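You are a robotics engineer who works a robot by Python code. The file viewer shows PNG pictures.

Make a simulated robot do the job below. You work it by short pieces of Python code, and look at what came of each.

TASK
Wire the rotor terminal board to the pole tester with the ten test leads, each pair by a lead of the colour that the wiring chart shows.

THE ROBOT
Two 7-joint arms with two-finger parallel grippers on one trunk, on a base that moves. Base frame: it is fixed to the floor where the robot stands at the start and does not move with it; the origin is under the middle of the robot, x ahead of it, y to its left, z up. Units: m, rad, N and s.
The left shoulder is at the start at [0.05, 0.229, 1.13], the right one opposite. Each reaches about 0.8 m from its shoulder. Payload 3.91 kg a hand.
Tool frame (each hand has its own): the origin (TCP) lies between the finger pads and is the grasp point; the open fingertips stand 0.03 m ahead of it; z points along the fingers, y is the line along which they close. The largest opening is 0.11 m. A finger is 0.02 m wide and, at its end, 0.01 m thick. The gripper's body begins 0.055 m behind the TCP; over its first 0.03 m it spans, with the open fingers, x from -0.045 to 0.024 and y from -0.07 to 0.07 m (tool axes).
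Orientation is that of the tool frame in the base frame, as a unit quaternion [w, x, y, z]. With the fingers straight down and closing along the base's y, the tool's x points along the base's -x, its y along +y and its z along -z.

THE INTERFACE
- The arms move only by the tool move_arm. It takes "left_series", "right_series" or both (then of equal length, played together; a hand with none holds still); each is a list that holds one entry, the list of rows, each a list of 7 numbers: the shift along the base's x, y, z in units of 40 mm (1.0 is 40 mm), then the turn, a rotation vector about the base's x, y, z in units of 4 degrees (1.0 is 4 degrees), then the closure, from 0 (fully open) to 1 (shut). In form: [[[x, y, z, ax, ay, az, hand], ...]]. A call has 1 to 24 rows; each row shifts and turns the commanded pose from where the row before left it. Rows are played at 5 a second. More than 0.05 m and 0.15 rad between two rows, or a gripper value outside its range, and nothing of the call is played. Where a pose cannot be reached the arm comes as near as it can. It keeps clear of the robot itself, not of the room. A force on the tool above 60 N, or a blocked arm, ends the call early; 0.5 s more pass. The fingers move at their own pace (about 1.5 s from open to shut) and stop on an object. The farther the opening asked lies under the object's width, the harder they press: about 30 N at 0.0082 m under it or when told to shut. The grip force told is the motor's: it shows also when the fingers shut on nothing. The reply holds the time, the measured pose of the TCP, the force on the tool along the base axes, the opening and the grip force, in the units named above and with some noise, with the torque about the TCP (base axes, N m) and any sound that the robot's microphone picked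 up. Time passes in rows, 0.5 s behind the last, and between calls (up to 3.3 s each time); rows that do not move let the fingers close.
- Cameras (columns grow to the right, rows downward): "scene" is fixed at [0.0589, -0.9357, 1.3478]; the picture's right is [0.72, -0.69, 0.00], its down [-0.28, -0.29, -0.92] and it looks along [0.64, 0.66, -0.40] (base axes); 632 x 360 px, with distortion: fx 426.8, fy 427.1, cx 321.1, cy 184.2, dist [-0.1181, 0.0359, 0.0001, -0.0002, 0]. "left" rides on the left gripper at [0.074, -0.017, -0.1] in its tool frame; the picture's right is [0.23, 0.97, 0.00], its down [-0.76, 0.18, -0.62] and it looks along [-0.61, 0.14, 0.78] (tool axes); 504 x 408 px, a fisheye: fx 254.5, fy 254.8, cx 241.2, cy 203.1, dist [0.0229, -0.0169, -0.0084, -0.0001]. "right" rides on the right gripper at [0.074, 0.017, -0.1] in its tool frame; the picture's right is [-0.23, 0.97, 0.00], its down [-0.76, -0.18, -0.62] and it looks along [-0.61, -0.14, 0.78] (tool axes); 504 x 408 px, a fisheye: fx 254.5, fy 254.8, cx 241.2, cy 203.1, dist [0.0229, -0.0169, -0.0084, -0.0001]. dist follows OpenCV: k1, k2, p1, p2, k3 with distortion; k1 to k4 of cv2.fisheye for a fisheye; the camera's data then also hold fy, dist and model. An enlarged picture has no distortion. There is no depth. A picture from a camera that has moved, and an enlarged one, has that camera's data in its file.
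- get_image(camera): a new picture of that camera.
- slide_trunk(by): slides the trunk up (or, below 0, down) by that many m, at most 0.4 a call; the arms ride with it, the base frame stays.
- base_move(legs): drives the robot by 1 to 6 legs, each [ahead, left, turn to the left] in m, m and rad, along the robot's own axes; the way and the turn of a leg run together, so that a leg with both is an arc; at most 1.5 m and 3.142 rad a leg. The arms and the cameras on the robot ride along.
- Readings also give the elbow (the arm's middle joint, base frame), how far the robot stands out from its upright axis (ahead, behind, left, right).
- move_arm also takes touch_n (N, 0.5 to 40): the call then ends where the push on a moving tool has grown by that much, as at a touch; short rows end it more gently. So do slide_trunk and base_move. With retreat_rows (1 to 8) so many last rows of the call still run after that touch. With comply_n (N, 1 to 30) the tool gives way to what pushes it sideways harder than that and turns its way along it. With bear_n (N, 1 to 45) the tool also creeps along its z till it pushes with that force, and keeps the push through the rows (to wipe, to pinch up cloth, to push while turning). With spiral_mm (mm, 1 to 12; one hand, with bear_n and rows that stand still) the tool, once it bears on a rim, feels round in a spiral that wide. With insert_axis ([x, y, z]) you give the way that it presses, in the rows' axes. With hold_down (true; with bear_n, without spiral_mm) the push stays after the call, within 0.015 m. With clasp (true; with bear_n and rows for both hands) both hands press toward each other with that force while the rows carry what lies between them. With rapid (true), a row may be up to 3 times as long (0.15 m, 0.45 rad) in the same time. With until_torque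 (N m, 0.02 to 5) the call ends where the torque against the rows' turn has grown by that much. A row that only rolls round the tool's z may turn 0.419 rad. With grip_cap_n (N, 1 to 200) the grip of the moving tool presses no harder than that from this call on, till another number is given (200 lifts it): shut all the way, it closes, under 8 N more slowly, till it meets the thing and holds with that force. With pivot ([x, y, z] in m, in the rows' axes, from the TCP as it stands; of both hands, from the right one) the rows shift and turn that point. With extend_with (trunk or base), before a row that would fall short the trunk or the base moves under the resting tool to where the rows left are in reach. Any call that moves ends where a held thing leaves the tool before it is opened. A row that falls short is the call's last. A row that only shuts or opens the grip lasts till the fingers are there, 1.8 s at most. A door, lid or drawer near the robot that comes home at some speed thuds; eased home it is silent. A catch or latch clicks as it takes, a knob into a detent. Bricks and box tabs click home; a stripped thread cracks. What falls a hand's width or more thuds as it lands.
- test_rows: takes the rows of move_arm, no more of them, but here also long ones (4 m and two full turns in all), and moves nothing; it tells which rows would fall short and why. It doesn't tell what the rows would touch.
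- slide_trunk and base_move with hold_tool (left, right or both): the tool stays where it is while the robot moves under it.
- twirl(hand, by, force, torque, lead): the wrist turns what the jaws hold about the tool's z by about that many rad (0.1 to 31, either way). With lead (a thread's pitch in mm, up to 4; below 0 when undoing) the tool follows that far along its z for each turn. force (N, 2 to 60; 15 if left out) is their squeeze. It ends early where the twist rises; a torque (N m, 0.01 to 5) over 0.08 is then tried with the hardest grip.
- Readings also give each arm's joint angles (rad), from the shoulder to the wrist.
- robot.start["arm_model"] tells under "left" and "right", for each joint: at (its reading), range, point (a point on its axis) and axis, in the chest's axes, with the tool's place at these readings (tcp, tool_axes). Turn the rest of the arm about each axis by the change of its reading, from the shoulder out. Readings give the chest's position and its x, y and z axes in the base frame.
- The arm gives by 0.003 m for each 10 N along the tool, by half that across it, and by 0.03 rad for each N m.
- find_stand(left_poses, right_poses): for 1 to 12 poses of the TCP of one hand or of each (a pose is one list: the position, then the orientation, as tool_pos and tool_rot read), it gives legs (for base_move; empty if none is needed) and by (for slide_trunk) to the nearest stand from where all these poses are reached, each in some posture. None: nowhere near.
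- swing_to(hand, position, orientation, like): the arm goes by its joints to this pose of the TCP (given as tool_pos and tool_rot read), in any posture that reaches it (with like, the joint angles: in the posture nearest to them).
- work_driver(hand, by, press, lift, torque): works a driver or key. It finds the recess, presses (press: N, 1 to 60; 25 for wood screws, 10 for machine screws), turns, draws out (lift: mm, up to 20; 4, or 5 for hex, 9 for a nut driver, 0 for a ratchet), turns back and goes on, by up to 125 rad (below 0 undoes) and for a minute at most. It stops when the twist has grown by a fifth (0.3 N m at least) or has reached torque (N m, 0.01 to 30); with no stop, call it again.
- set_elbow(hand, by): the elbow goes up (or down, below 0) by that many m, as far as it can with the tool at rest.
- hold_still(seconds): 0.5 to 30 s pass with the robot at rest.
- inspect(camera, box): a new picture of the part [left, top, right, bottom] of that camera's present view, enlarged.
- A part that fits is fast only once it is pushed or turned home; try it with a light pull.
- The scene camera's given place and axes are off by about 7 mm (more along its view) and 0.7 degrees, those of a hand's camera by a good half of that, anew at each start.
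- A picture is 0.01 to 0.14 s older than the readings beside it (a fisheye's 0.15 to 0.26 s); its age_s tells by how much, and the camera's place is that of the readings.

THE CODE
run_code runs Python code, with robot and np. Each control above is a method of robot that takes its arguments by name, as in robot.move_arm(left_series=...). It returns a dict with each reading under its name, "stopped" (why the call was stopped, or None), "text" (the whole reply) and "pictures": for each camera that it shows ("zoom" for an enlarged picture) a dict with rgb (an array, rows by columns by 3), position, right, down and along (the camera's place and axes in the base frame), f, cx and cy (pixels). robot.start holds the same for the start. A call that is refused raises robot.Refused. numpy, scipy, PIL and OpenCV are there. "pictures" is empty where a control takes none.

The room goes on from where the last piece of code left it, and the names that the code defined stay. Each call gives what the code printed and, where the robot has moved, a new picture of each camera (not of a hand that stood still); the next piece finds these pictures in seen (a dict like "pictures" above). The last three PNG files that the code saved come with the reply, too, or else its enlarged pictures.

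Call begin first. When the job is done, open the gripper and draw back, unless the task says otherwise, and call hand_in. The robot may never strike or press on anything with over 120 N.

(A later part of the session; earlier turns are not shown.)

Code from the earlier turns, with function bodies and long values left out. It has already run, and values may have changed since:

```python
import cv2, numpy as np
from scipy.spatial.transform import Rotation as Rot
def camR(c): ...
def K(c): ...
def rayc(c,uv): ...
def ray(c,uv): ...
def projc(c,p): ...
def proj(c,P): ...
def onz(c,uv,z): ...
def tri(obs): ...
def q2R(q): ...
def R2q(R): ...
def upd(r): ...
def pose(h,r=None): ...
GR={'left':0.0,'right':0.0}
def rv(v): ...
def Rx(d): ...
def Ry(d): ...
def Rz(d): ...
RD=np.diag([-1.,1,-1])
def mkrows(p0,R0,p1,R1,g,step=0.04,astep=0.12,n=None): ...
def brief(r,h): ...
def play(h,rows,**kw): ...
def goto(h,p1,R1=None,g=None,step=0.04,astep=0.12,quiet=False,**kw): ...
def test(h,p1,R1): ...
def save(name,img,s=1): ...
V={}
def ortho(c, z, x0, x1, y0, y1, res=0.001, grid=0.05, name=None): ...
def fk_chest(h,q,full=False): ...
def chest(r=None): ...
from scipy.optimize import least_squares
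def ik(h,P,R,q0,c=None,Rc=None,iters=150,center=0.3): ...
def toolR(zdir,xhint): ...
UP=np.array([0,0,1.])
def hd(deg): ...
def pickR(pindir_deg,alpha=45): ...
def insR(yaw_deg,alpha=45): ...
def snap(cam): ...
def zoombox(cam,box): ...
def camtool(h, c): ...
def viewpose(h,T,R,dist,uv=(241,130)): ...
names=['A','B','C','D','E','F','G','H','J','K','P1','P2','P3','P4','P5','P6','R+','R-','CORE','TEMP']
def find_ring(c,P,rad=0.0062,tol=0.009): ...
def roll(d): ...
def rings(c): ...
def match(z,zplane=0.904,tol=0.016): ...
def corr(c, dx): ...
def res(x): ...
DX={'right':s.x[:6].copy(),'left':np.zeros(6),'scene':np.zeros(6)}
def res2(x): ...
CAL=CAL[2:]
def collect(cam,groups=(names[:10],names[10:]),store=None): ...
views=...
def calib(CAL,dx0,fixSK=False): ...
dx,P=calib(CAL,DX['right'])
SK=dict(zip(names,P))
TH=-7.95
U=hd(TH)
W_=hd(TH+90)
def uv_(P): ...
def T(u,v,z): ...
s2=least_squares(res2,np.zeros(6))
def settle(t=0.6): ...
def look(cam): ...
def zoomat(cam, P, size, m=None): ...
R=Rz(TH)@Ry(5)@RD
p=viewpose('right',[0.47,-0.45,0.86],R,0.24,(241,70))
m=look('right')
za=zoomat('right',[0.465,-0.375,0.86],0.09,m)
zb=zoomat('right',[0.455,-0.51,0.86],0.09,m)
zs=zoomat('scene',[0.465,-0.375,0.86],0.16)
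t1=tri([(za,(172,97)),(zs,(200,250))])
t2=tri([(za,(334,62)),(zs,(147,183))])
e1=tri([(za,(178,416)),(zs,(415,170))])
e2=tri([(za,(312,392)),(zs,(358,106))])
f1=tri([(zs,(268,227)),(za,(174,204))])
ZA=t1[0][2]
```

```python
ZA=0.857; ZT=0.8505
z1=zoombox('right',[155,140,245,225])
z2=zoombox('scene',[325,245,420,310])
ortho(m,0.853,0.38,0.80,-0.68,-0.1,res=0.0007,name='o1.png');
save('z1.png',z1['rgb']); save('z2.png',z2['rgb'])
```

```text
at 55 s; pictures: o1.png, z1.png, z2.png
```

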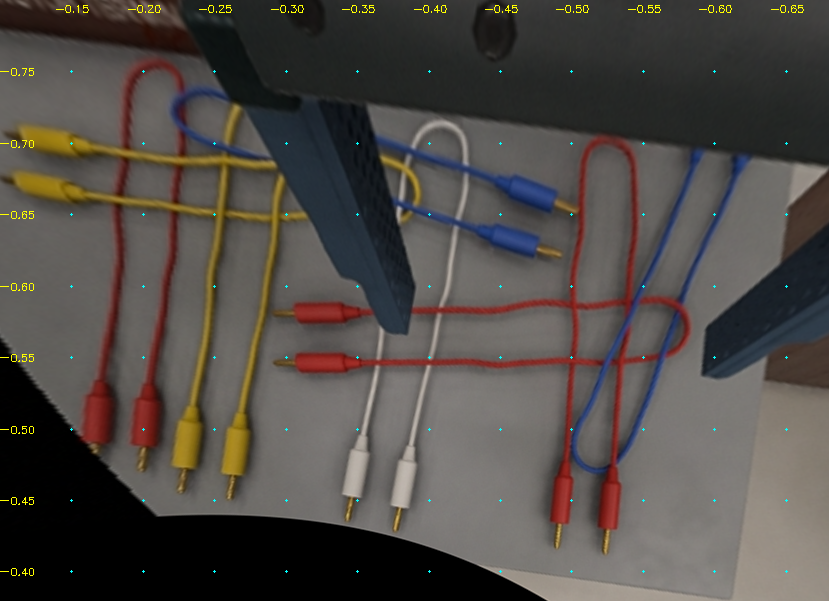

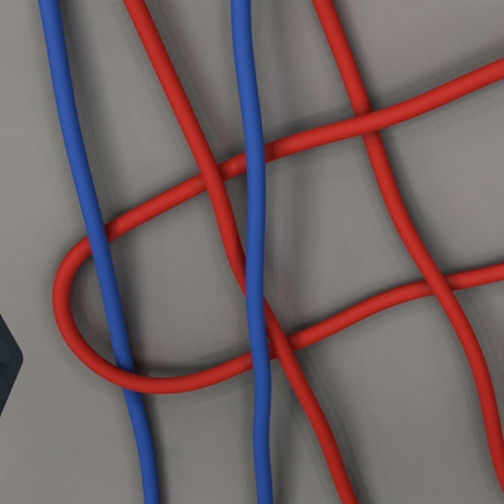

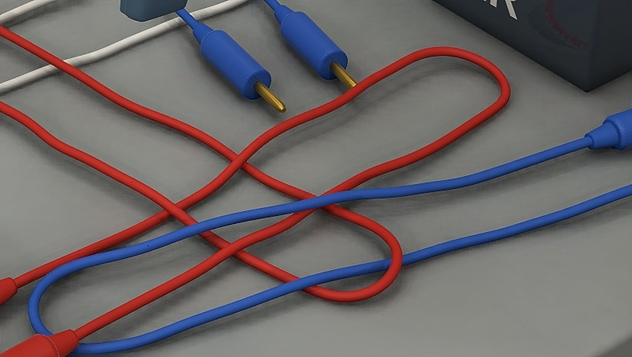

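```python
from scipy.ndimage import map_coordinates, gaussian_filter
from scipy.spatial import ConvexHull
PARTS={'pin':[(0,0.9),(3,2),(18,2)],'han':[(18,6.0),(18.5,6.5),(48.5,6.5),(50,5.3)],'rel':[(50,4.6),(60,3.0)]}
def feat(img,col):
    R,G,B=[img[...,i].astype(np.float32) for i in range(3)]
    if col in('gold','yellow'): F=(G-B)/(G+B+20)
    elif col=='red': F=(R-G)/(R+G+20)
    elif col=='blue': F=(B-R)/(B+R+20)
    elif col=='green': F=(G-R)/(G+R+20)*1.3
    else: F=np.minimum(np.minimum(R,G),B)/150
    return gaussian_filter(F,0.8)
def basis(d):
    a=np.cross(d,[0.3,0.5,0.81]); a/=np.linalg.norm(a); return a,np.cross(d,a)
def silh(c,tip,d,smax=60):
    a,b=basis(d); an=np.linspace(0,2*np.pi,40,endpoint=False); H={}
    for k,pr in PARTS.items():
        L=np.concatenate([np.c_[np.full(40,s),r*np.cos(an),r*np.sin(an)] for s,r in pr])/1000
        uv=proj(c,tip-L[:,:1]*d+L[:,1:2]*a+L[:,2:]*b); v=ConvexHull(uv).vertices; H[k]=(L[v],uv[v])
    out=[]
    for k,(L,uv) in H.items():
        cen=uv.mean(0)
        for i in range(len(L)):
            j=(i+1)%len(L); ln=np.linalg.norm(L[j]-L[i]); n=max(1,int(ln/0.001)); e=uv[j]-uv[i]
            nn=np.array([e[1],-e[0]]); nn/=np.linalg.norm(nn)+1e-9
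            if nn@(uv[i]-cen)<0: nn=-nn
            for t in (np.arange(n)+0.5)/n:
                l=L[i]+t*(L[j]-L[i]); p=uv[i]+t*e
                if l[0]*1000>smax or (k=='rel' and l[0]>0.0595): continue
                if any(cv2.pointPolygonTest(H[o][1].astype(np.float32),(float(p[0]),float(p[1])),True)>-3 for o in H if o!=k): continue
                out.append((k,tip-l[0]*d+l[1]*a+l[2]*b,p,nn))
    return out
def fitplug(cs,tip,d,col,fixz=None,smax=60,wins=(0.004,0.0025,0.0012,0.0007),prior=None,verbose=True):
    tip=np.array(tip,float); d=np.array(d,float); d/=np.linalg.norm(d); tip0=tip.copy(); d0=d.copy()
    FF=[{'pin':feat(c['rgb'],'gold'),'o':feat(c['rgb'],col)} for c in cs]
    for w in wins:
        obs=[]
        for c,F in zip(cs,FF):
            ppm=np.linalg.norm(np.diff(proj(c,[tip,tip+0.001*np.array(c['right'])]),axis=0))*1000
            wp=max(3,w*ppm); ts=np.arange(-wp,wp+.01,0.5); Hh,Ww=c['rgb'].shape[:2]; O=[]
            for k,X,p,n in silh(c,tip,d,smax):
                if not(3<p[0]<Ww-3 and 3<p[1]<Hh-3): continue
                q=p+ts[:,None]*n; f=map_coordinates(F['pin' if k=='pin' else 'o'],[q[:,1],q[:,0]],order=1,mode='nearest')
                g=-np.gradient(gaussian_filter(f,1.5))*2; i=np.argmax(g)
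                if g[i]<0.035 or i==0 or i==len(g)-1: continue
                o=0.5*(g[i-1]-g[i+1])/(g[i-1]-2*g[i]+g[i+1]-1e-9)
                O.append((X,p+(ts[i]+0.5*o)*n,n))
            if O: obs.append((c,ppm,*map(np.array,zip(*O))))
        a,b=basis(d)
        def mv(x): 
            R=rv(x[3]*a+x[4]*b); return tip+x[:3],R
        def f(x):
            t,R=mv(x); out=[(((proj(c,t+(X-tip)@R.T)-q)*n).sum(1))/ppm/0.00015 for c,ppm,X,q,n in obs]
            dd=R@d
            if fixz is not None: out.append(np.array([(t[2]-0.034*dd[2]-fixz)/0.00003,dd[2]/0.001]))
            out.append((t-tip0)/0.01); out.append((dd-d0)/0.3)
            if prior is not None: out.append(prior(t,dd))
            return np.concatenate(out)
        s=least_squares(f,np.zeros(5),loss='soft_l1',x_scale=[.001,.001,.001,.02,.02])
        tip,R=mv(s.x); d=R@d
    n=[len(o[2]) for o in obs]; e=np.abs(s.fun[:sum(n)])*0.15
    if verbose: print('fit tip',tip,'d',d,'head %.1f'%np.degrees(np.arctan2(d[1],d[0])),'n',n,'med err mm %.2f'%np.median(e))
    return tip,d
def overlay(c,tip,d,smax=60):
    im=c['rgb'].copy()
    for k,X,p,n in silh(c,tip,d,smax): cv2.circle(im,(int(round(p[0])),int(round(p[1]))),1,(0,255,255),-1)
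    return im
def hcat(ims):
    H=max(i.shape[0] for i in ims); return np.hstack([np.pad(i,((0,H-i.shape[0]),(0,0),(0,0))) for i in ims])
t,d=fitplug([za],t1[0]+[0.001,0.002,0],hd(172),'white',fixz=ZA)
tt,dd=fitplug([za,zs],t,d,'white')
p0=onz(zb,(138,106),ZA)[0]; t3,d3=fitplug([zb],p0+[0.001,0.002,0],hd(174),'red',fixz=ZA)
save('o1.png',hcat([overlay(za,tt,dd),overlay(zs,tt,dd),overlay(zb,t3,d3)]))
```

```text
fit tip [ 0.4287 -0.3769  0.857 ] d [-0.9835  0.1809 -0.0001] head 169.6 n [151] med err mm 0.03
fit tip [ 0.4288 -0.3772  0.8583] d [-0.9831  0.1829 -0.0058] head 169.5 n [151, 120] med err mm 0.09
fit tip [ 0.4135 -0.5215  0.857 ] d [-0.9959  0.0902 -0.    ] head 174.8 n [150] med err mm 0.06
at 55 s; pictures: o1.png
```

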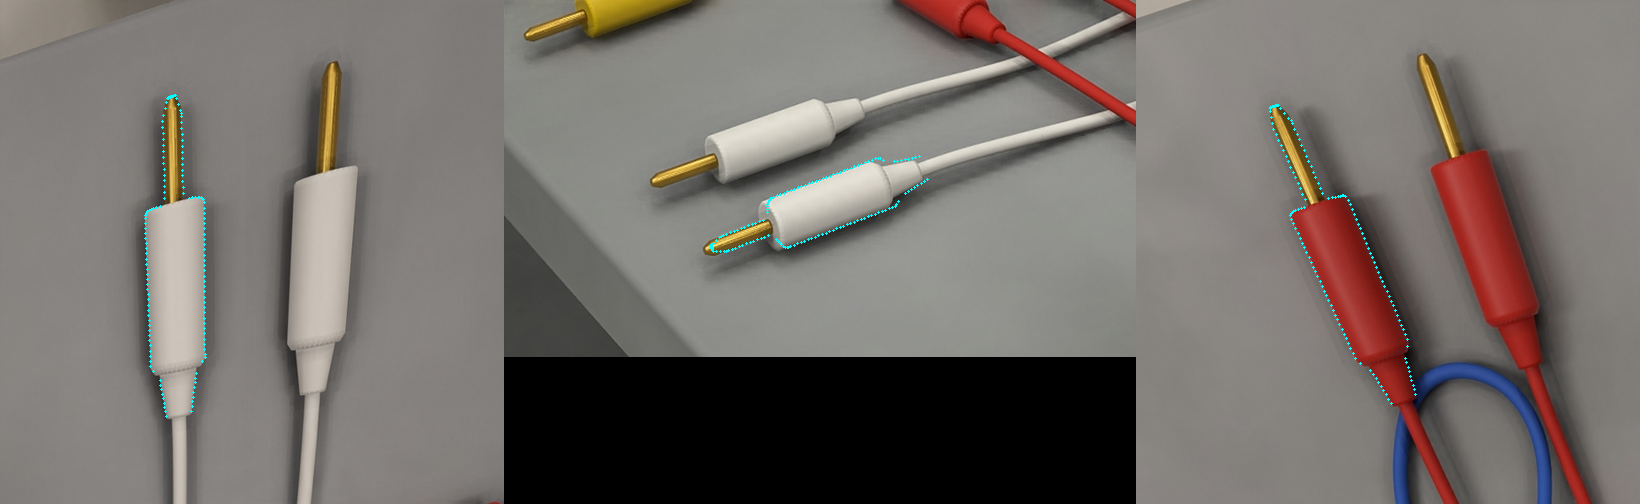

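```python
def clo(w): return float(np.clip(1-w/0.11,0,1))
def grip(h,w=None,c=None,**kw):
    GR[h]=clo(w) if c is None else c
    r=upd(robot.move_arm(**{h+'_series':[[[0,0,0,0,0,0,GR[h]]]]},**kw)); return r
def rel(h,dp,step=0.04,**kw):
    # shift from the commanded pose
    n=int(max(1,np.ceil(np.linalg.norm(dp)/step)))
    return play(h,[list(map(float,np.r_[np.array(dp)/n/0.04,0,0,0,GR[h]]))]*n,**kw)
Rv=Rz(TH)@RD
r=goto('right',[0.50,-0.445,0.93],Rv,g=clo(0.016)); r=settle(); brief(r,'right')
r=goto('right',[0.50,-0.445,ZT+0.03+0.008],Rv); r=settle(); brief(r,'right')
r=rel('right',[0,0,-0.012],step=0.001,touch_n=2); brief(r,'right'); print(r['text'])
r=settle(); brief(r,'right')
z=zoomat('scene',pose('right')[0]+[0,0,-0.02],0.16)
```

```text
right t 55.5 pos [ 0.4996 -0.4443  0.9288] z [-0.004  0.002 -1.   ] y [0.144 0.99  0.002] F [0.2, 0.4, 0.2] w 0.0593 gf 0.0 stop None
right t 56.2 pos [ 0.4986 -0.445   0.9286] z [-0.002  0.004 -1.   ] y [0.144 0.99  0.004] F [0.3, 0.5, -0.2] w 0.0164 gf 0.1 stop None
right t 57.0 pos [ 0.4994 -0.4448  0.8892] z [-0.01  -0.001 -1.   ] y [ 0.134  0.991 -0.003] F [0.1, -0.6, 0.0] w 0.0164 gf 0.1 stop None
right t 57.6 pos [ 0.4997 -0.4451  0.8896] z [-0.008 -0.001 -1.   ] y [ 0.134  0.991 -0.003] F [0.8, 0.1, -0.6] w 0.0164 gf 0.1 stop None
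right t 60.6 pos [ 0.4995 -0.446   0.8791] z [-0.008 -0.001 -1.   ] y [ 0.134  0.991 -0.003] F [0.1, 0.6, -0.4] w 0.0164 gf 0.1 stop stopped in row 12 (right hand): the force on the tool changed by as much as was asked; the commanded pose now lies on the row's line, as far along as the tool got
t: 60.6
left_tool_pos: [0.5986, 0.1594, 1.2721]
left_tool_rot: [0.004, 0.069, 0.998, 0.0]
left_force: [1.0, -0.3, -0.6]
left_ft_torque: [0.01, -0.01, -0.02]
left_gripper_width: 0.11
left_grip_force: 0.1
left_joint angles: [2.361, 0.867, -1.936, 1.735, -1.049, 1.744, -2.318]
left_elbow: [0.4149, 0.3878, 1.3976]
right_tool_pos: [0.4995, -0.446, 0.8791]
right_tool_rot: [-0.004, 0.067, 0.998, -0.001]
right_force: [0.1, 0.6, -0.4]
right_ft_torque: [-0.03, -0.06, 0.02]
right_gripper_width: 0.0164
right_grip_force: 0.1
right_joint angles: [1.566, 1.114, -2.171, 1.745, 1.452, -0.986, 0.665]
right_elbow: [0.2746, -0.5511, 1.2383]
right joints allow a turn about the tool's z of: [2.269, -3.665]
trunk travel left (down, up): [-0.472, 0.031]
robot x, y, heading: [0.1481, -0.0305, -0.142]
stands out: [0.467, 0.295, 0.524, 0.569]
chest position: [0.1484, -0.0301, 1.2522]
chest axes: [[0.9903, -0.1389, 0.0], [0.1389, 0.9903, 0.0], [0.0, 0.0, 1.0]]
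stopped in row 12 (right hand): the force on the tool changed by as much as was asked; the commanded pose now lies on the row's line, as far along as the tool got
right t 61.2 pos [ 0.4996 -0.446   0.8791] z [-0.008 -0.001 -1.   ] y [ 0.134  0.991 -0.003] F [-0.7, -0.3, -0.3] w 0.0164 gf 0.1 stop None
at 61 s; pictures: scene, right, 126_zoom.png
```

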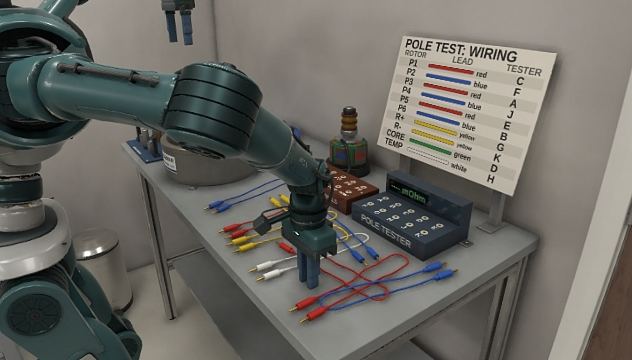

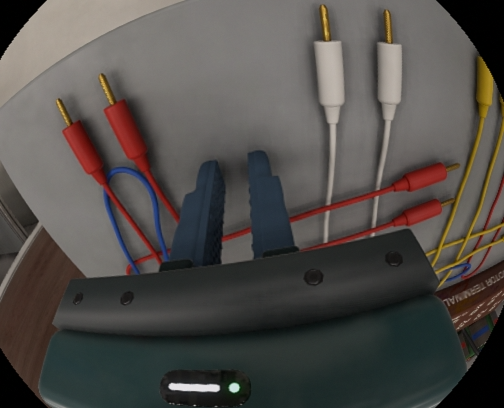

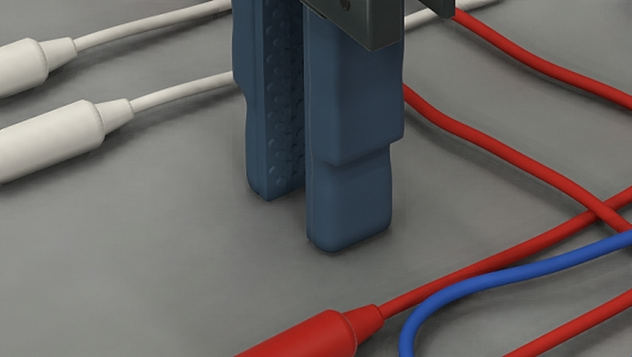

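```python
for i in range(3):
    r=rel('right',[0,0,-0.001],touch_n=6); r=settle(1.0); brief(r,'right')
    if r['right_force'][2]>3: break
m=look('right'); zf=zoomat('right',pose('right')[0]+[0,0,-0.025],0.06,m)
p,R=pose('right')
im=zf['rgb'].copy()
for y in (-0.0082,0.0082):
    for x in (-0.01,0.01):
        for zz in (0.03,0.02):
            q=proj(zf,p+R@np.array([x,y,zz]))[0]; cv2.circle(im,(int(q[0]),int(q[1])),2,(255,255,0),-1)
r=rel('right',[0,0,0.06])
save('o1.png',im)
```

```text
right t 62.5 pos [ 0.4996 -0.446   0.8791] z [-0.008 -0.001 -1.   ] y [ 0.134  0.991 -0.003] F [-0.4, -0.9, 1.6] w 0.0163 gf 0.1 stop None
right t 64.0 pos [ 0.4995 -0.4459  0.879 ] z [-0.004 -0.004 -1.   ] y [ 0.136  0.991 -0.004] F [-2.0, -0.7, 6.0] w 0.0161 gf 0.1 stop None
at 65 s; pictures: scene, right, o1.png
```

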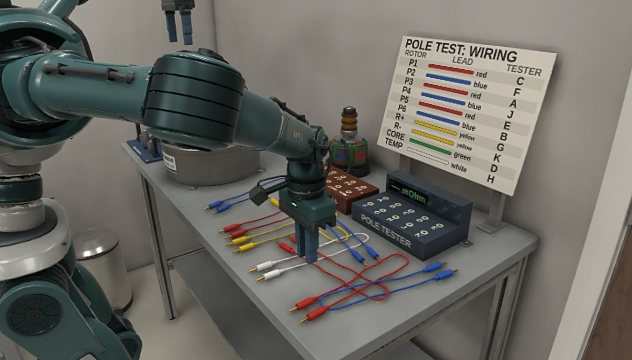

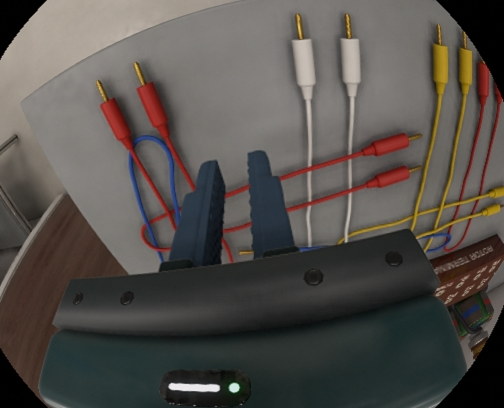

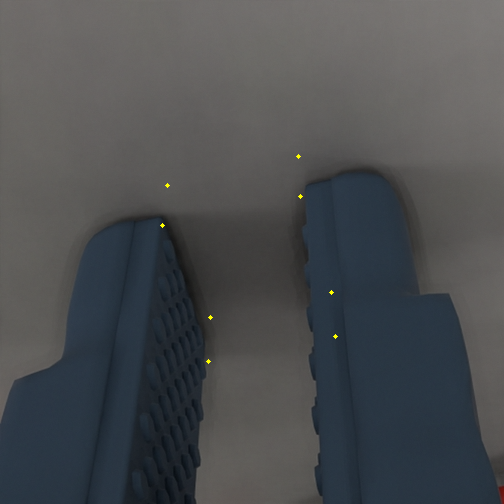

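```python
ZV=0.8791
def orthoc(c,P,half,z=None,res=None,name=None,grid=0.01):
    res=res or half*2/700
    return ortho(c,P[2] if z is None else z,P[0]-half,P[0]+half,P[1]-half,P[1]+half,res=res,grid=grid,name=name)
Rv0=Rz(-2)@RD
r=goto('right',[0.668,-0.542,0.96],Rv0); r=goto('right',[0.668,-0.542,0.92],Rv0); r=settle(); brief(r,'right')
m=look('right'); z=zoomat('right',[0.668,-0.542,0.852],0.12,m)
orthoc(z,[0.668,-0.542,0.852],0.05,name='o1.png');
```

```text
right t 66.4 pos [ 0.6695 -0.5405  0.9627] z [ 0.002  0.006 -1.   ] y [0.038 0.999 0.006] F [0.4, -0.7, 0.0] w 0.0163 gf 0.1 stop None
right t 67.3 pos [ 0.6668 -0.5432  0.9181] z [-0.004 -0.002 -1.   ] y [ 0.03   1.    -0.002] F [0.1, -0.3, -0.6] w 0.0163 gf 0.2 stop None
right t 67.9 pos [ 0.6667 -0.5432  0.9179] z [-0.004 -0.004 -1.   ] y [ 0.03   1.    -0.004] F [0.3, 0.1, -0.8] w 0.0163 gf 0.0 stop None
at 68 s; pictures: scene, right, o1.png
```

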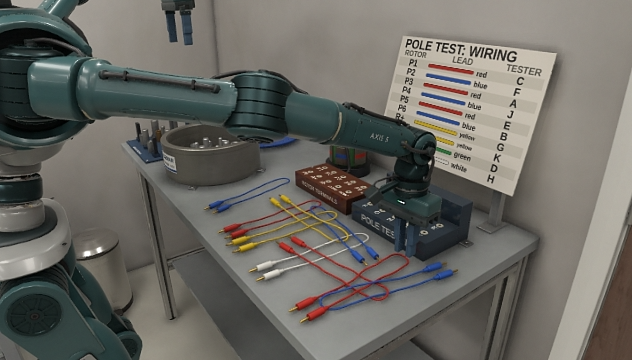

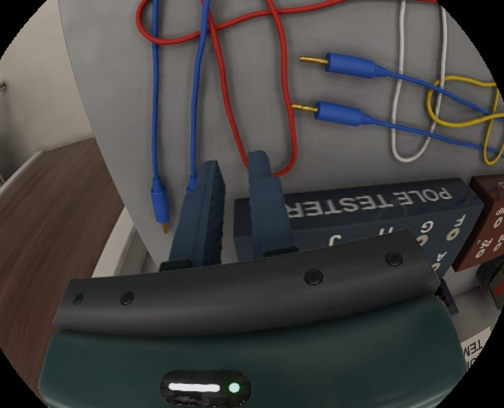

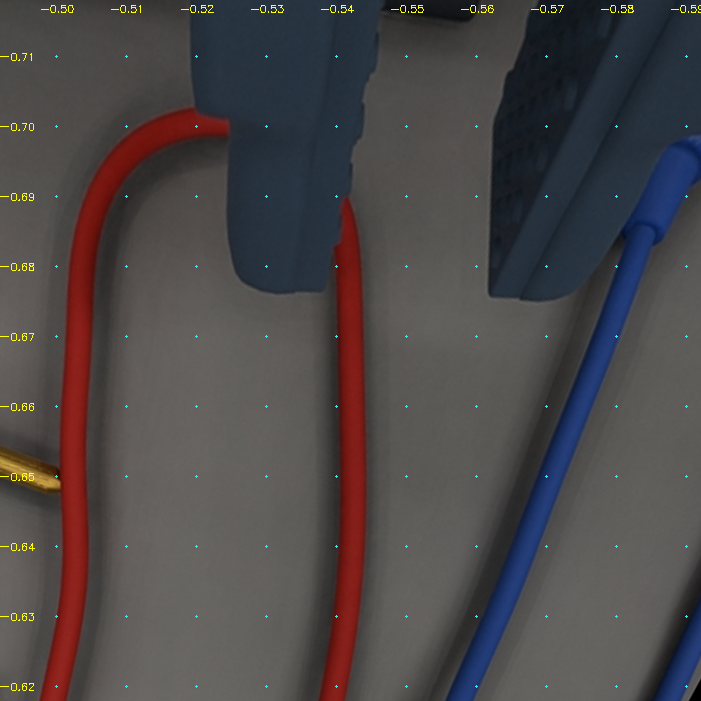

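```python
def meas(h,n=3):
    ps=[];Rs=[]
    for i in range(n):
        r=settle(0.5); p,R=pose(h); ps.append(p); Rs.append(R)
    return np.mean(ps,0),Rot.from_matrix(np.array(Rs)).mean().as_matrix()
def precise(h,p1,R1,tol=0.0005,atol=0.006,n=3,**kw):
    p0,R0=meas(h,1)
    for i in range(n):
        r=play(h,mkrows(p0,R0,p1,R1,GR[h]),**kw)
        if r['stopped']: print('STOP',r['stopped']); break
        p0,R0=meas(h,2)
        e=np.linalg.norm(p0-p1); a=np.linalg.norm(Rot.from_matrix(R1@R0.T).as_rotvec())
        if e<tol and a<atol: break
    print('precise',i,'err mm',((p0-p1)*1000).round(1),'deg %.2f'%np.degrees(np.linalg.norm(Rot.from_matrix(R1@R0.T).as_rotvec())))
    return p0,R0
GR['right']=clo(0.014)
precise('right',np.array([0.668,-0.542,0.886]),Rv0)
r=rel('right',[0,0,-0.009],step=0.001,touch_n=2); brief(r,'right')
r=grip('right',c=1.0); r=settle(); brief(r,'right')
r=rel('right',[0,0,0.08],step=0.008); r=settle(); brief(r,'right')
z=zoombox('scene',[270,190,470,330])
```

```text
precise 2 err mm [ 0.  -0.1 -1.3] deg 0.49
right t 75.2 pos [ 0.6691 -0.543   0.8812] z [-0.002 -0.004 -1.   ] y [ 0.028  1.    -0.004] F [-0.4, -0.2, 0.3] w 0.0144 gf 0.1 stop stopped in row 7 (right hand): the force on the tool changed by as much as was asked; the commanded pose now lies on the row's line, as far along as the tool got
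right t 76.5 pos [ 0.6691 -0.543   0.8812] z [-0.002 -0.004 -1.   ] y [ 0.028  1.    -0.004] F [-0.7, 0.7, 0.9] w 0.0021 gf 30.4 stop None
right t 79.6 pos [ 0.6678 -0.5421  0.9596] z [-0.004 -0.004 -1.   ] y [ 0.026  1.    -0.004] F [0.9, 0.6, 0.1] w 0.0022 gf 29.7 stop None
at 80 s; pictures: scene, right, 157_zoom.png
```

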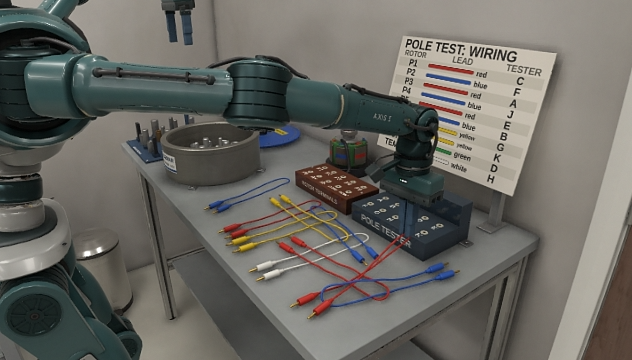

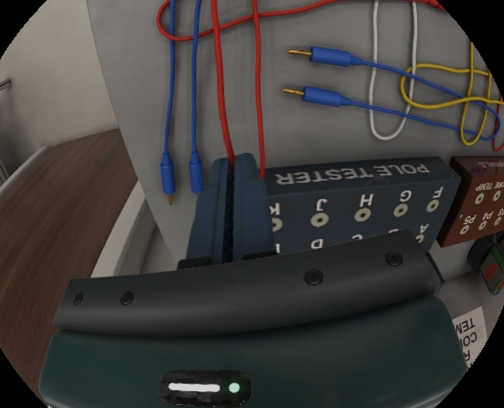

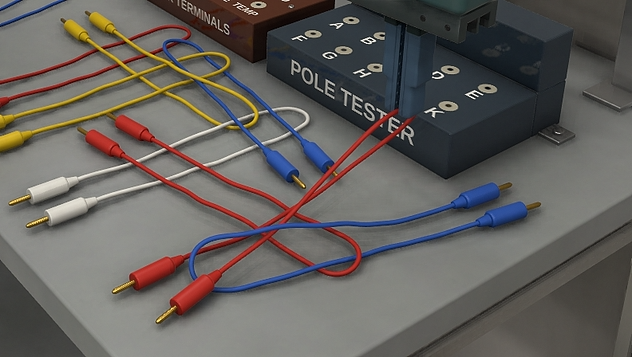

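```python
r=rel('right',[0,0,0.08],step=0.008); r=settle(); brief(r,'right')
z=zoombox('scene',[270,170,470,330])
```

```text
right t 82.7 pos [ 0.6675 -0.5429  1.0412] z [-0.002 -0.004 -1.   ] y [ 0.026  1.    -0.004] F [0.4, -0.7, -0.4] w 0.0022 gf 29.9 stop None
at 83 s; pictures: scene, right, 161_zoom.png
```

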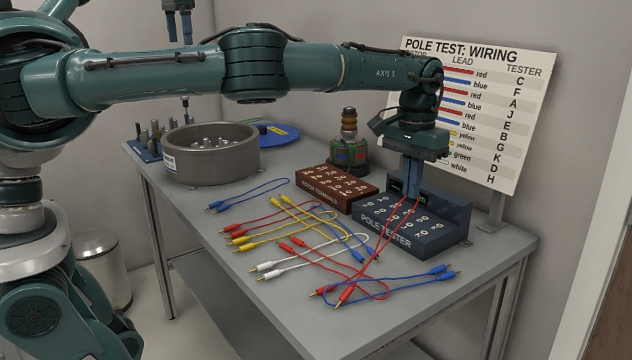

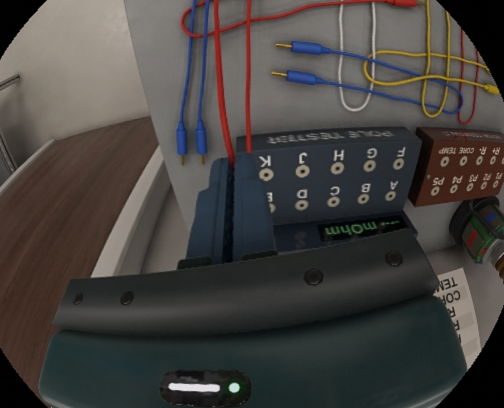

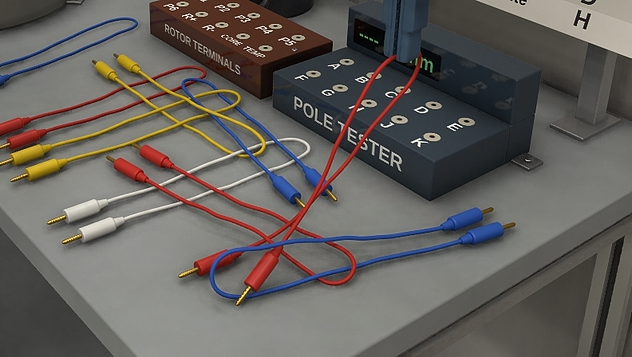

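```python
r=rel('right',[-0.04,0.005,0.09],step=0.008); r=settle(); brief(r,'right')
z=zoombox('scene',[270,150,470,330])
```

```text
right t 89.3 pos [ 0.6289 -0.5369  1.1287] z [-0.002 -0.004 -1.   ] y [ 0.026  1.    -0.004] F [-0.1, 0.2, -0.1] w 0.0022 gf 30.0 stop None
at 90 s; pictures: scene, right, 165_zoom.png
```

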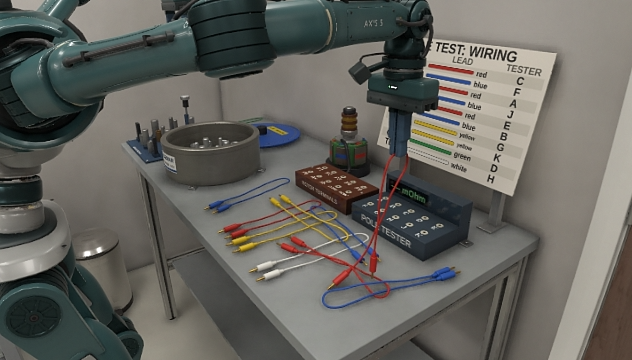

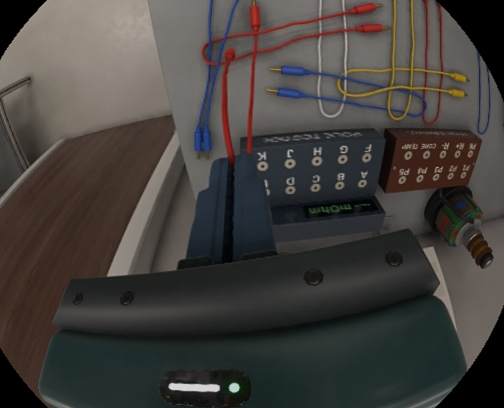

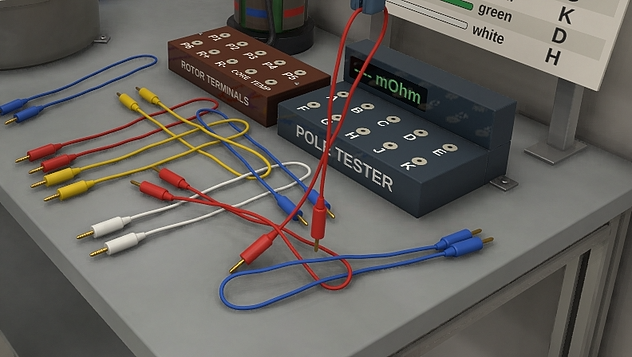

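```python
r=rel('right',[-0.03,0.0,0.08],step=0.008); r=settle(1.5); brief(r,'right'); print(r['right_joint angles'])
z=zoombox('scene',[270,130,470,330])
```

```text
right t 94.2 pos [ 0.5987 -0.538   1.2108] z [-0.002 -0.004 -1.   ] y [ 0.026  1.    -0.004] F [0.3, 0.0, -0.3] w 0.0022 gf 30.3 stop None
[2.059, 0.951, -1.873, 1.147, 1.778, -1.782, 0.063]
at 94 s; pictures: scene, right, 169_zoom.png
```

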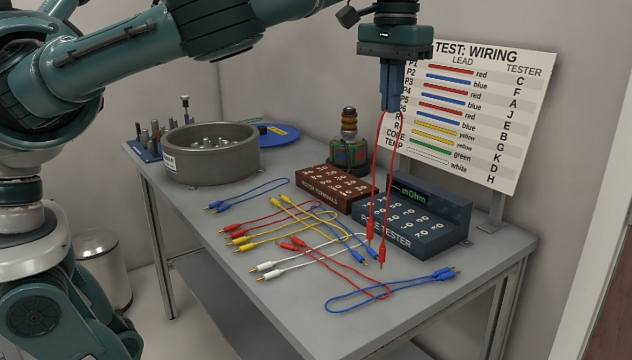

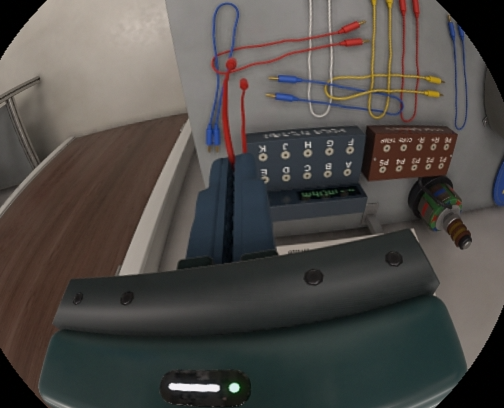

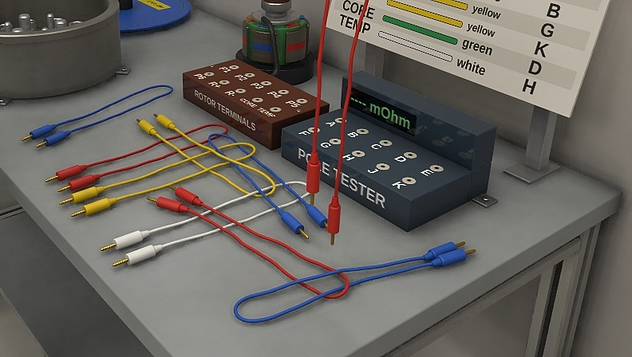

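```python
ms=look('scene'); m=look('right')
z1=zoomat('scene',pose('right')[0]+[0,0,-0.05],0.2,ms)
print(tri([(ms,(369,249)),(m,(231,60))]),tri([(ms,(381,269)),(m,(244,80))]))
z2=zoomat('right',[0.59,-0.53,0.92],0.12,m)
```

```text
(array([ 0.5616, -0.5387,  0.9427]), [[0.8, -0.1], [0.5, -0.8]]) (array([ 0.6084, -0.5321,  0.8738]), [[0.3, -0.0], [0.2, -0.3]])
at 95 s; pictures: 173_zoom.png, 174_zoom.png
```

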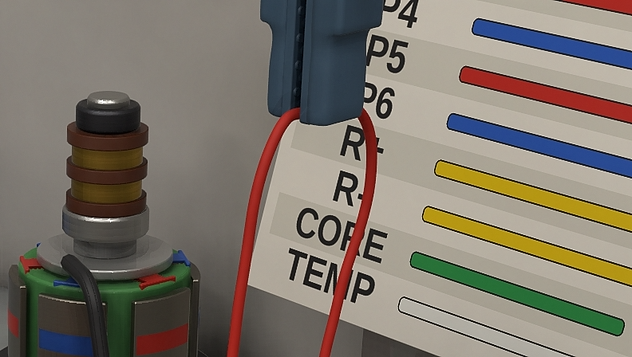

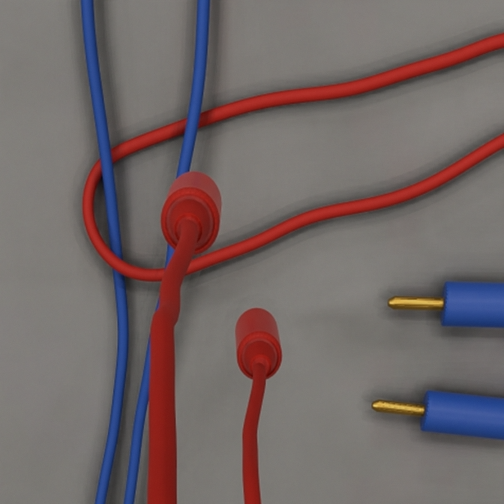

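```python
R=Rz(-98)@RD
print(test('right',[0.445,-0.465,1.215],R))
p,R0=pose('right')
r=goto('right',[0.445,-0.465,1.215],R,step=0.008,astep=0.06); r=settle(2.0); print(r['right_joint angles'])
```

```text
every row is in reach
right t 101.3 pos [ 0.4439 -0.4653  1.2136] z [-0.005 -0.004 -1.   ] y [ 0.989 -0.15  -0.004] F [0.1, -0.8, -0.5] w 0.0022 gf 30.4 stop None
[2.288, 1.382, -1.85, 1.946, 1.857, -1.922, 2.176]
at 103 s; pictures: scene, right
```

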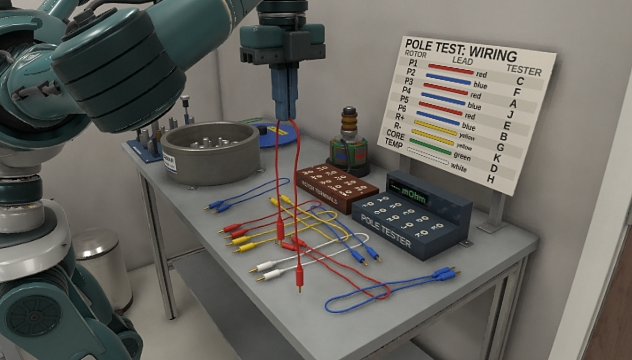

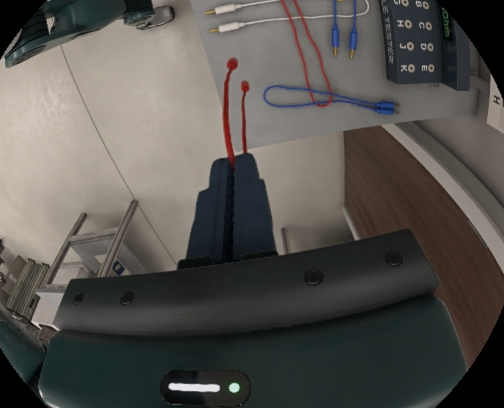

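```python
r=rel('right',[0,0,-0.028],step=0.008)
r=rel('right',0.03*U+[0,0,-0.07],step=0.008)
r=rel('right',0.05*U+[0,-0.005,-0.06],step=0.008); r=settle(); brief(r,'right')
z=zoombox('scene',[240,170,440,330])
```

```text
right t 110.5 pos [ 0.5247 -0.4814  1.0568] z [-0.005 -0.004 -1.   ] y [ 0.989 -0.148 -0.004] F [-0.5, -0.4, 0.1] w 0.0022 gf 30.2 stop None
at 111 s; pictures: scene, right, 184_zoom.png
```

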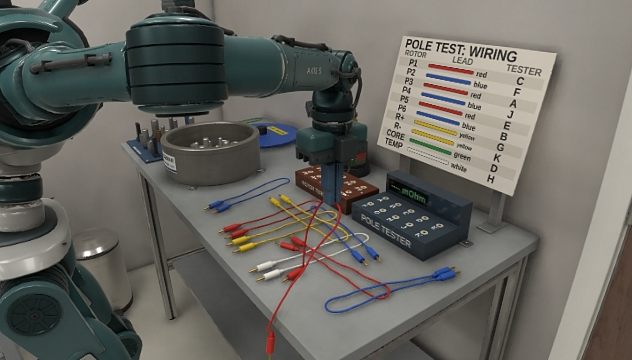

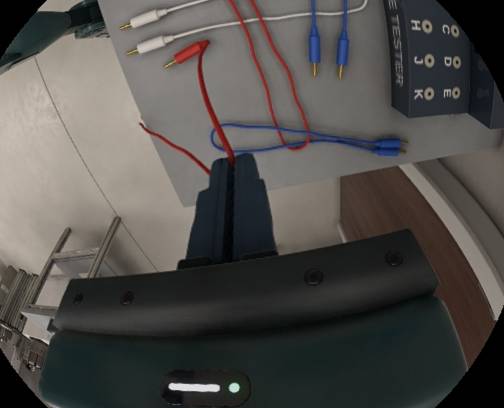

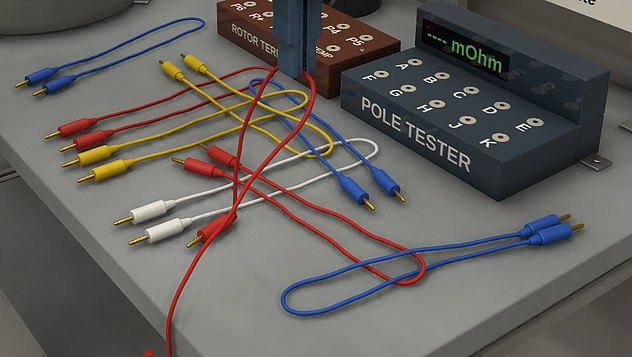

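```python
r=goto('right',[0.56,-0.455,1.165],Rz(-98)@RD,step=0.008); r=settle(1.0)
z=zoombox('scene',[240,170,440,340])
```

```text
right t 114.8 pos [ 0.5601 -0.454   1.1631] z [ 0.002  0.001 -1.   ] y [ 0.991 -0.137  0.001] F [-0.5, -0.1, -0.2] w 0.0022 gf 30.5 stop None
at 116 s; pictures: scene, right, 188_zoom.png
```

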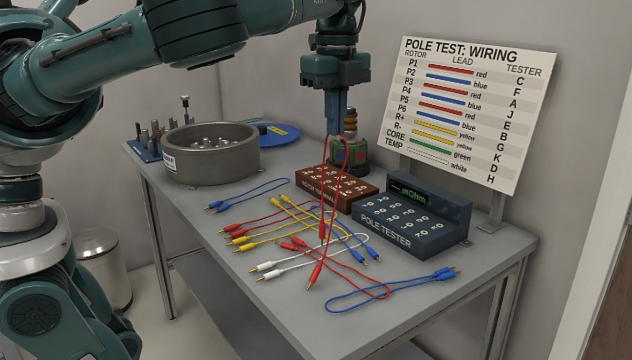

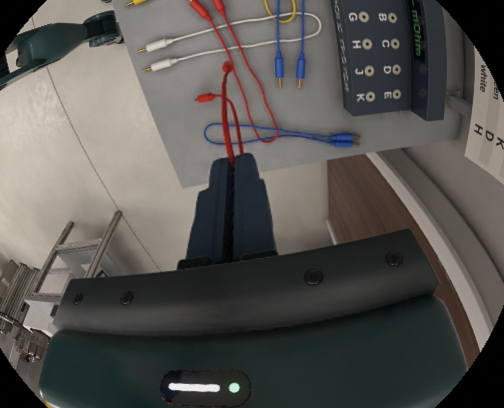

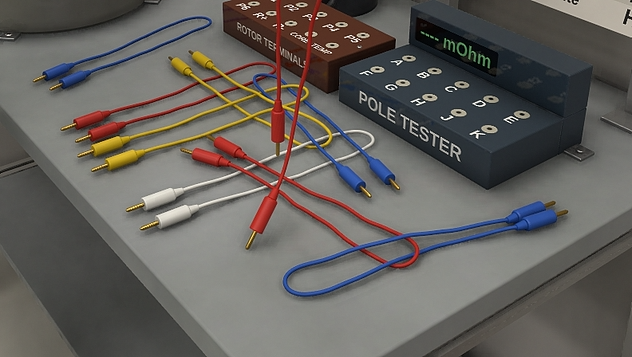

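```python
def path(h,pts,R=None,step=0.008,**kw):
    p0,R0=pose(h); rows=[]
    for i,p in enumerate(pts):
        R1=R0 if R is None else (R[i] if isinstance(R,list) else R)
        rows+=mkrows(p0,R0,np.array(p),R1,GR[h],step=step,astep=0.08); p0,R0=np.array(p),R1
    return play(h,rows,**kw)
r=path('right',[[0.62,-0.445,1.125],[0.67,-0.44,1.075],[0.705,-0.435,1.01]]); r=settle()
z=zoombox('scene',[240,170,440,340])
```

```text
at 123 s; pictures: scene, right, 193_zoom.png
```

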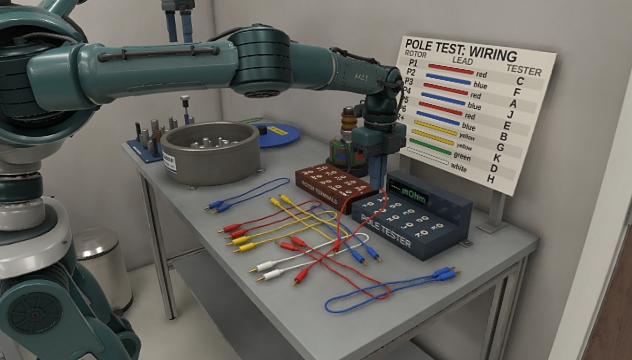

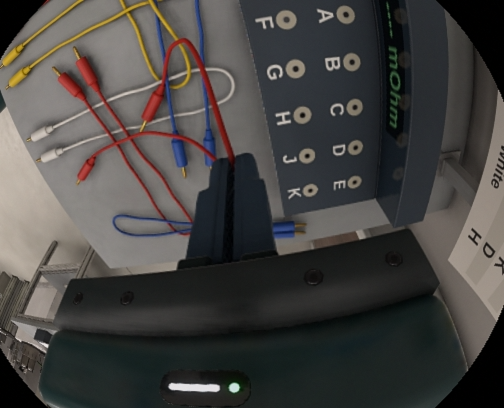

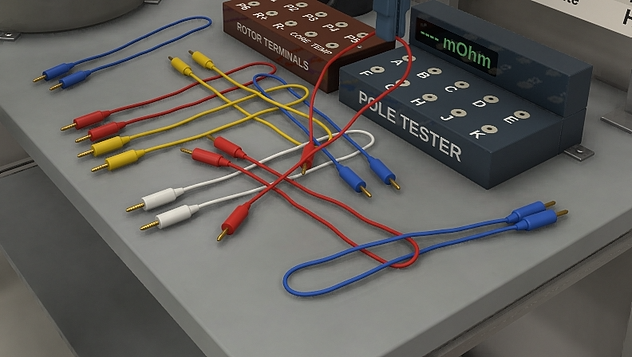

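```python
r=path('right',[[0.695,-0.47,0.95],[0.685,-0.515,0.895]]); r=settle(); brief(r,'right')
r=grip('right',w=0.016); r=rel('right',[0,0,0.10],step=0.02)
r=goto('right',[0.56,-0.46,1.02],Rz(TH)@Ry(0)@RD,g=clo(0.06)); r=settle()
m=look('right'); ortho(m,0.854,0.38,0.80,-0.68,-0.1,res=0.0007,name='o1.png');
z=zoombox('scene',[240,170,440,340]); save('z.png',z['rgb'])
```

```text
right t 131.5 pos [ 0.6875 -0.5141  0.8955] z [ 0.002  0.001 -1.   ] y [ 0.991 -0.137  0.001] F [0.2, 0.5, 0.6] w 0.0022 gf 29.8 stop None
right t 136.9 pos [ 0.5613 -0.4616  1.0202] z [-0.002  0.006 -1.   ] y [0.138 0.99  0.006] F [-0.7, 1.0, -0.1] w 0.0603 gf 0.0 stop None
at 138 s; pictures: scene, right, o1.png, z.png
```

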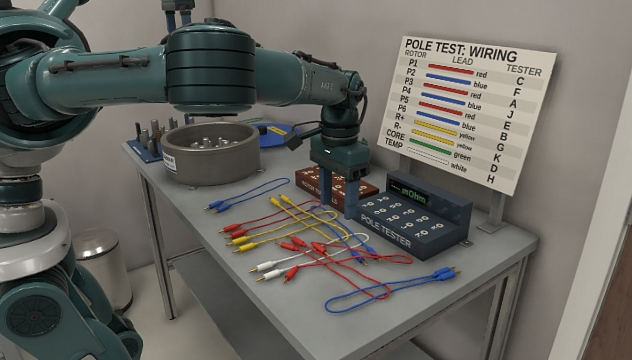

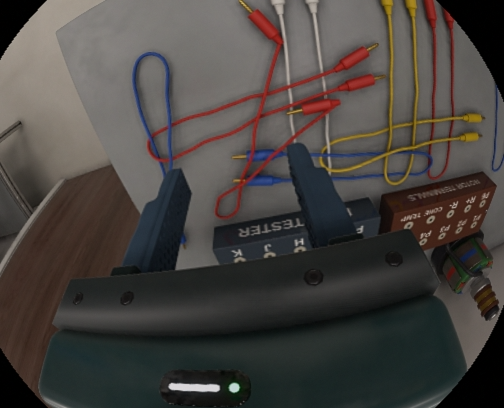

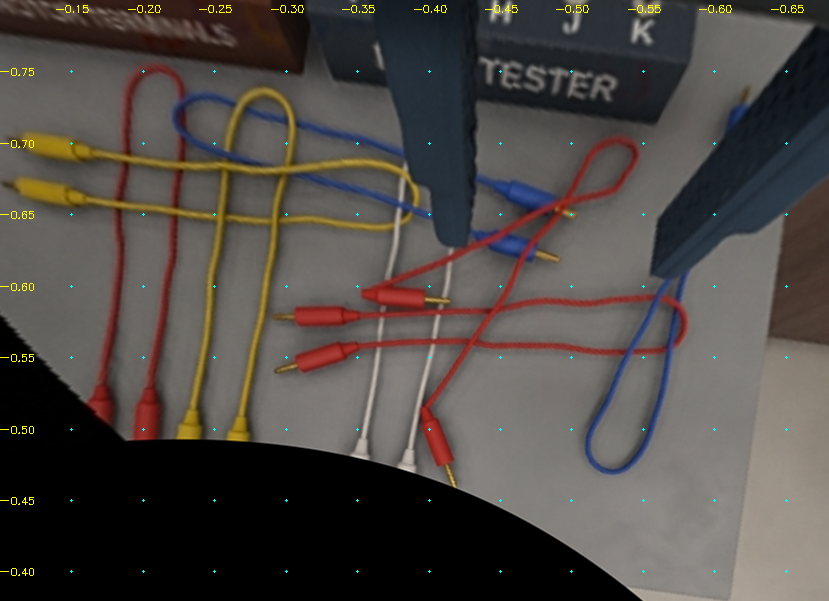

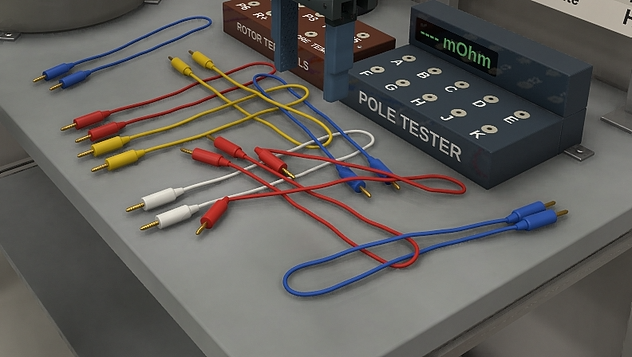

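```python
def headof(d): return np.degrees(np.arctan2(d[1],d[0]))
r=goto('right',[0.50,-0.42,0.95],Rz(20)@RD,g=clo(0.03)); r=settle()
m=look('right'); z=zoomat('right',[0.48,-0.40,0.857],0.10,m)
t,d=fitplug([z],[0.459,-0.418,ZA],hd(-158),'red',fixz=ZA)
tw,dw=fitplug([z],[0.4287,-0.3769,ZA],hd(169.6),'white',fixz=ZA)
zz=dict(z); zz['rgb']=overlay(z,t,d)
orthoc(zz,[0.485,-0.405,ZA],0.05,name='o1.png');
```

```text
right t 139.0 pos [ 0.498  -0.4176  0.9512] z [ 0.007 -0.003 -1.   ] y [-0.343  0.939 -0.005] F [-0.6, -0.1, -0.4] w 0.0301 gf 0.0 stop None
fit tip [ 0.4603 -0.4197  0.857 ] d [-0.9307 -0.3657  0.0002] head -158.5 n [149] med err mm 0.07
fit tip [ 0.4279 -0.3781  0.857 ] d [-0.9849  0.1734  0.    ] head 170.0 n [153] med err mm 0.03
at 140 s; pictures: scene, right, o1.png
```

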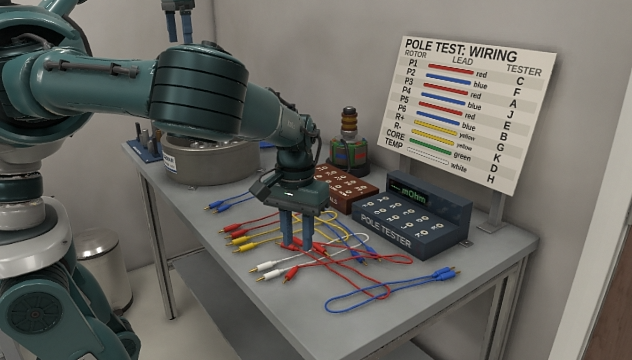

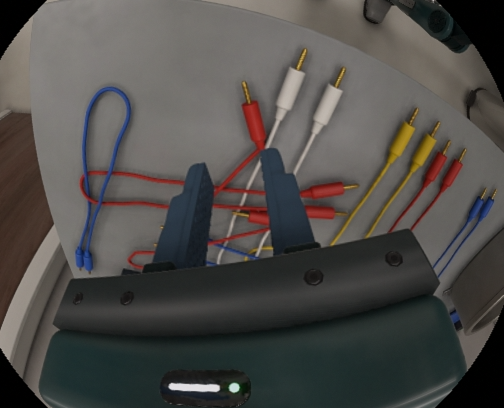

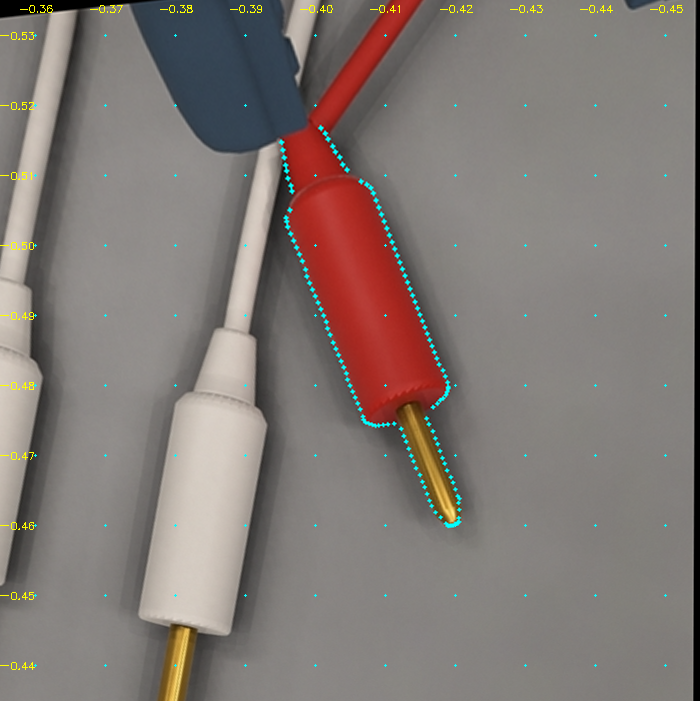

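```python
def vR(head,flip=False):
    # tool straight down, camera side (tool x) toward the pin, or away from it
    return toolR(-UP,hd(head+(180 if flip else 0)))
def vgrasp(h,t,d,s=16,w=0.018,flip=False,dz=0.003):
    R=vR(headof(d),flip); c=np.array(t)-d*(0.018+s/1000); c[2]=ZV+dz+(t[2]-ZA)
    GR[h]=clo(w)
    r=goto(h,c+[0,0,0.03],R,quiet=True); precise(h,c+[0,0,0.016],R,tol=0.0009,atol=0.01,n=2)
    p,_=pose(h); r=rel(h,[0,0,c[2]-p[2]],step=0.002,touch_n=4); brief(r,h)
    r=grip(h,c=1.0); r=settle(); brief(r,h); return r
r=vgrasp('right',t,d,s=-1,w=0.0165)
p,R=pose('right')
tgt=np.array([0.473,-0.432,0])-hd(135)*0.017; tgt[2]=p[2]+0.001
r=path('right',[p+[0,0,0.003],p+[0.003,-0.02,0.003],tgt],R=[R,R,vR(135)]); r=settle(); brief(r,'right')
r=grip('right',w=0.02); r=rel('right',[0,0,0.06],step=0.02); r=settle()
```

```text
precise 1 err mm [-0.3 -1.5 -0.3] deg 0.47
right t 146.0 pos [ 0.4773 -0.4133  0.881 ] z [-0.003 -0.007 -1.   ] y [-0.369  0.929 -0.005] F [-0.3, 0.1, -0.1] w 0.0161 gf 0.0 stop None
right t 147.2 pos [ 0.4774 -0.4133  0.8809] z [-0.003 -0.007 -1.   ] y [-0.369  0.929 -0.005] F [-0.5, -0.2, -0.4] w 0.0116 gf 30.2 stop None
right t 152.2 pos [ 0.4852 -0.4448  0.8809] z [ 0.003  0.001 -1.   ] y [0.711 0.704 0.003] F [-0.9, -0.6, 1.3] w 0.0116 gf 30.0 stop None
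at 155 s; pictures: scene, right
```

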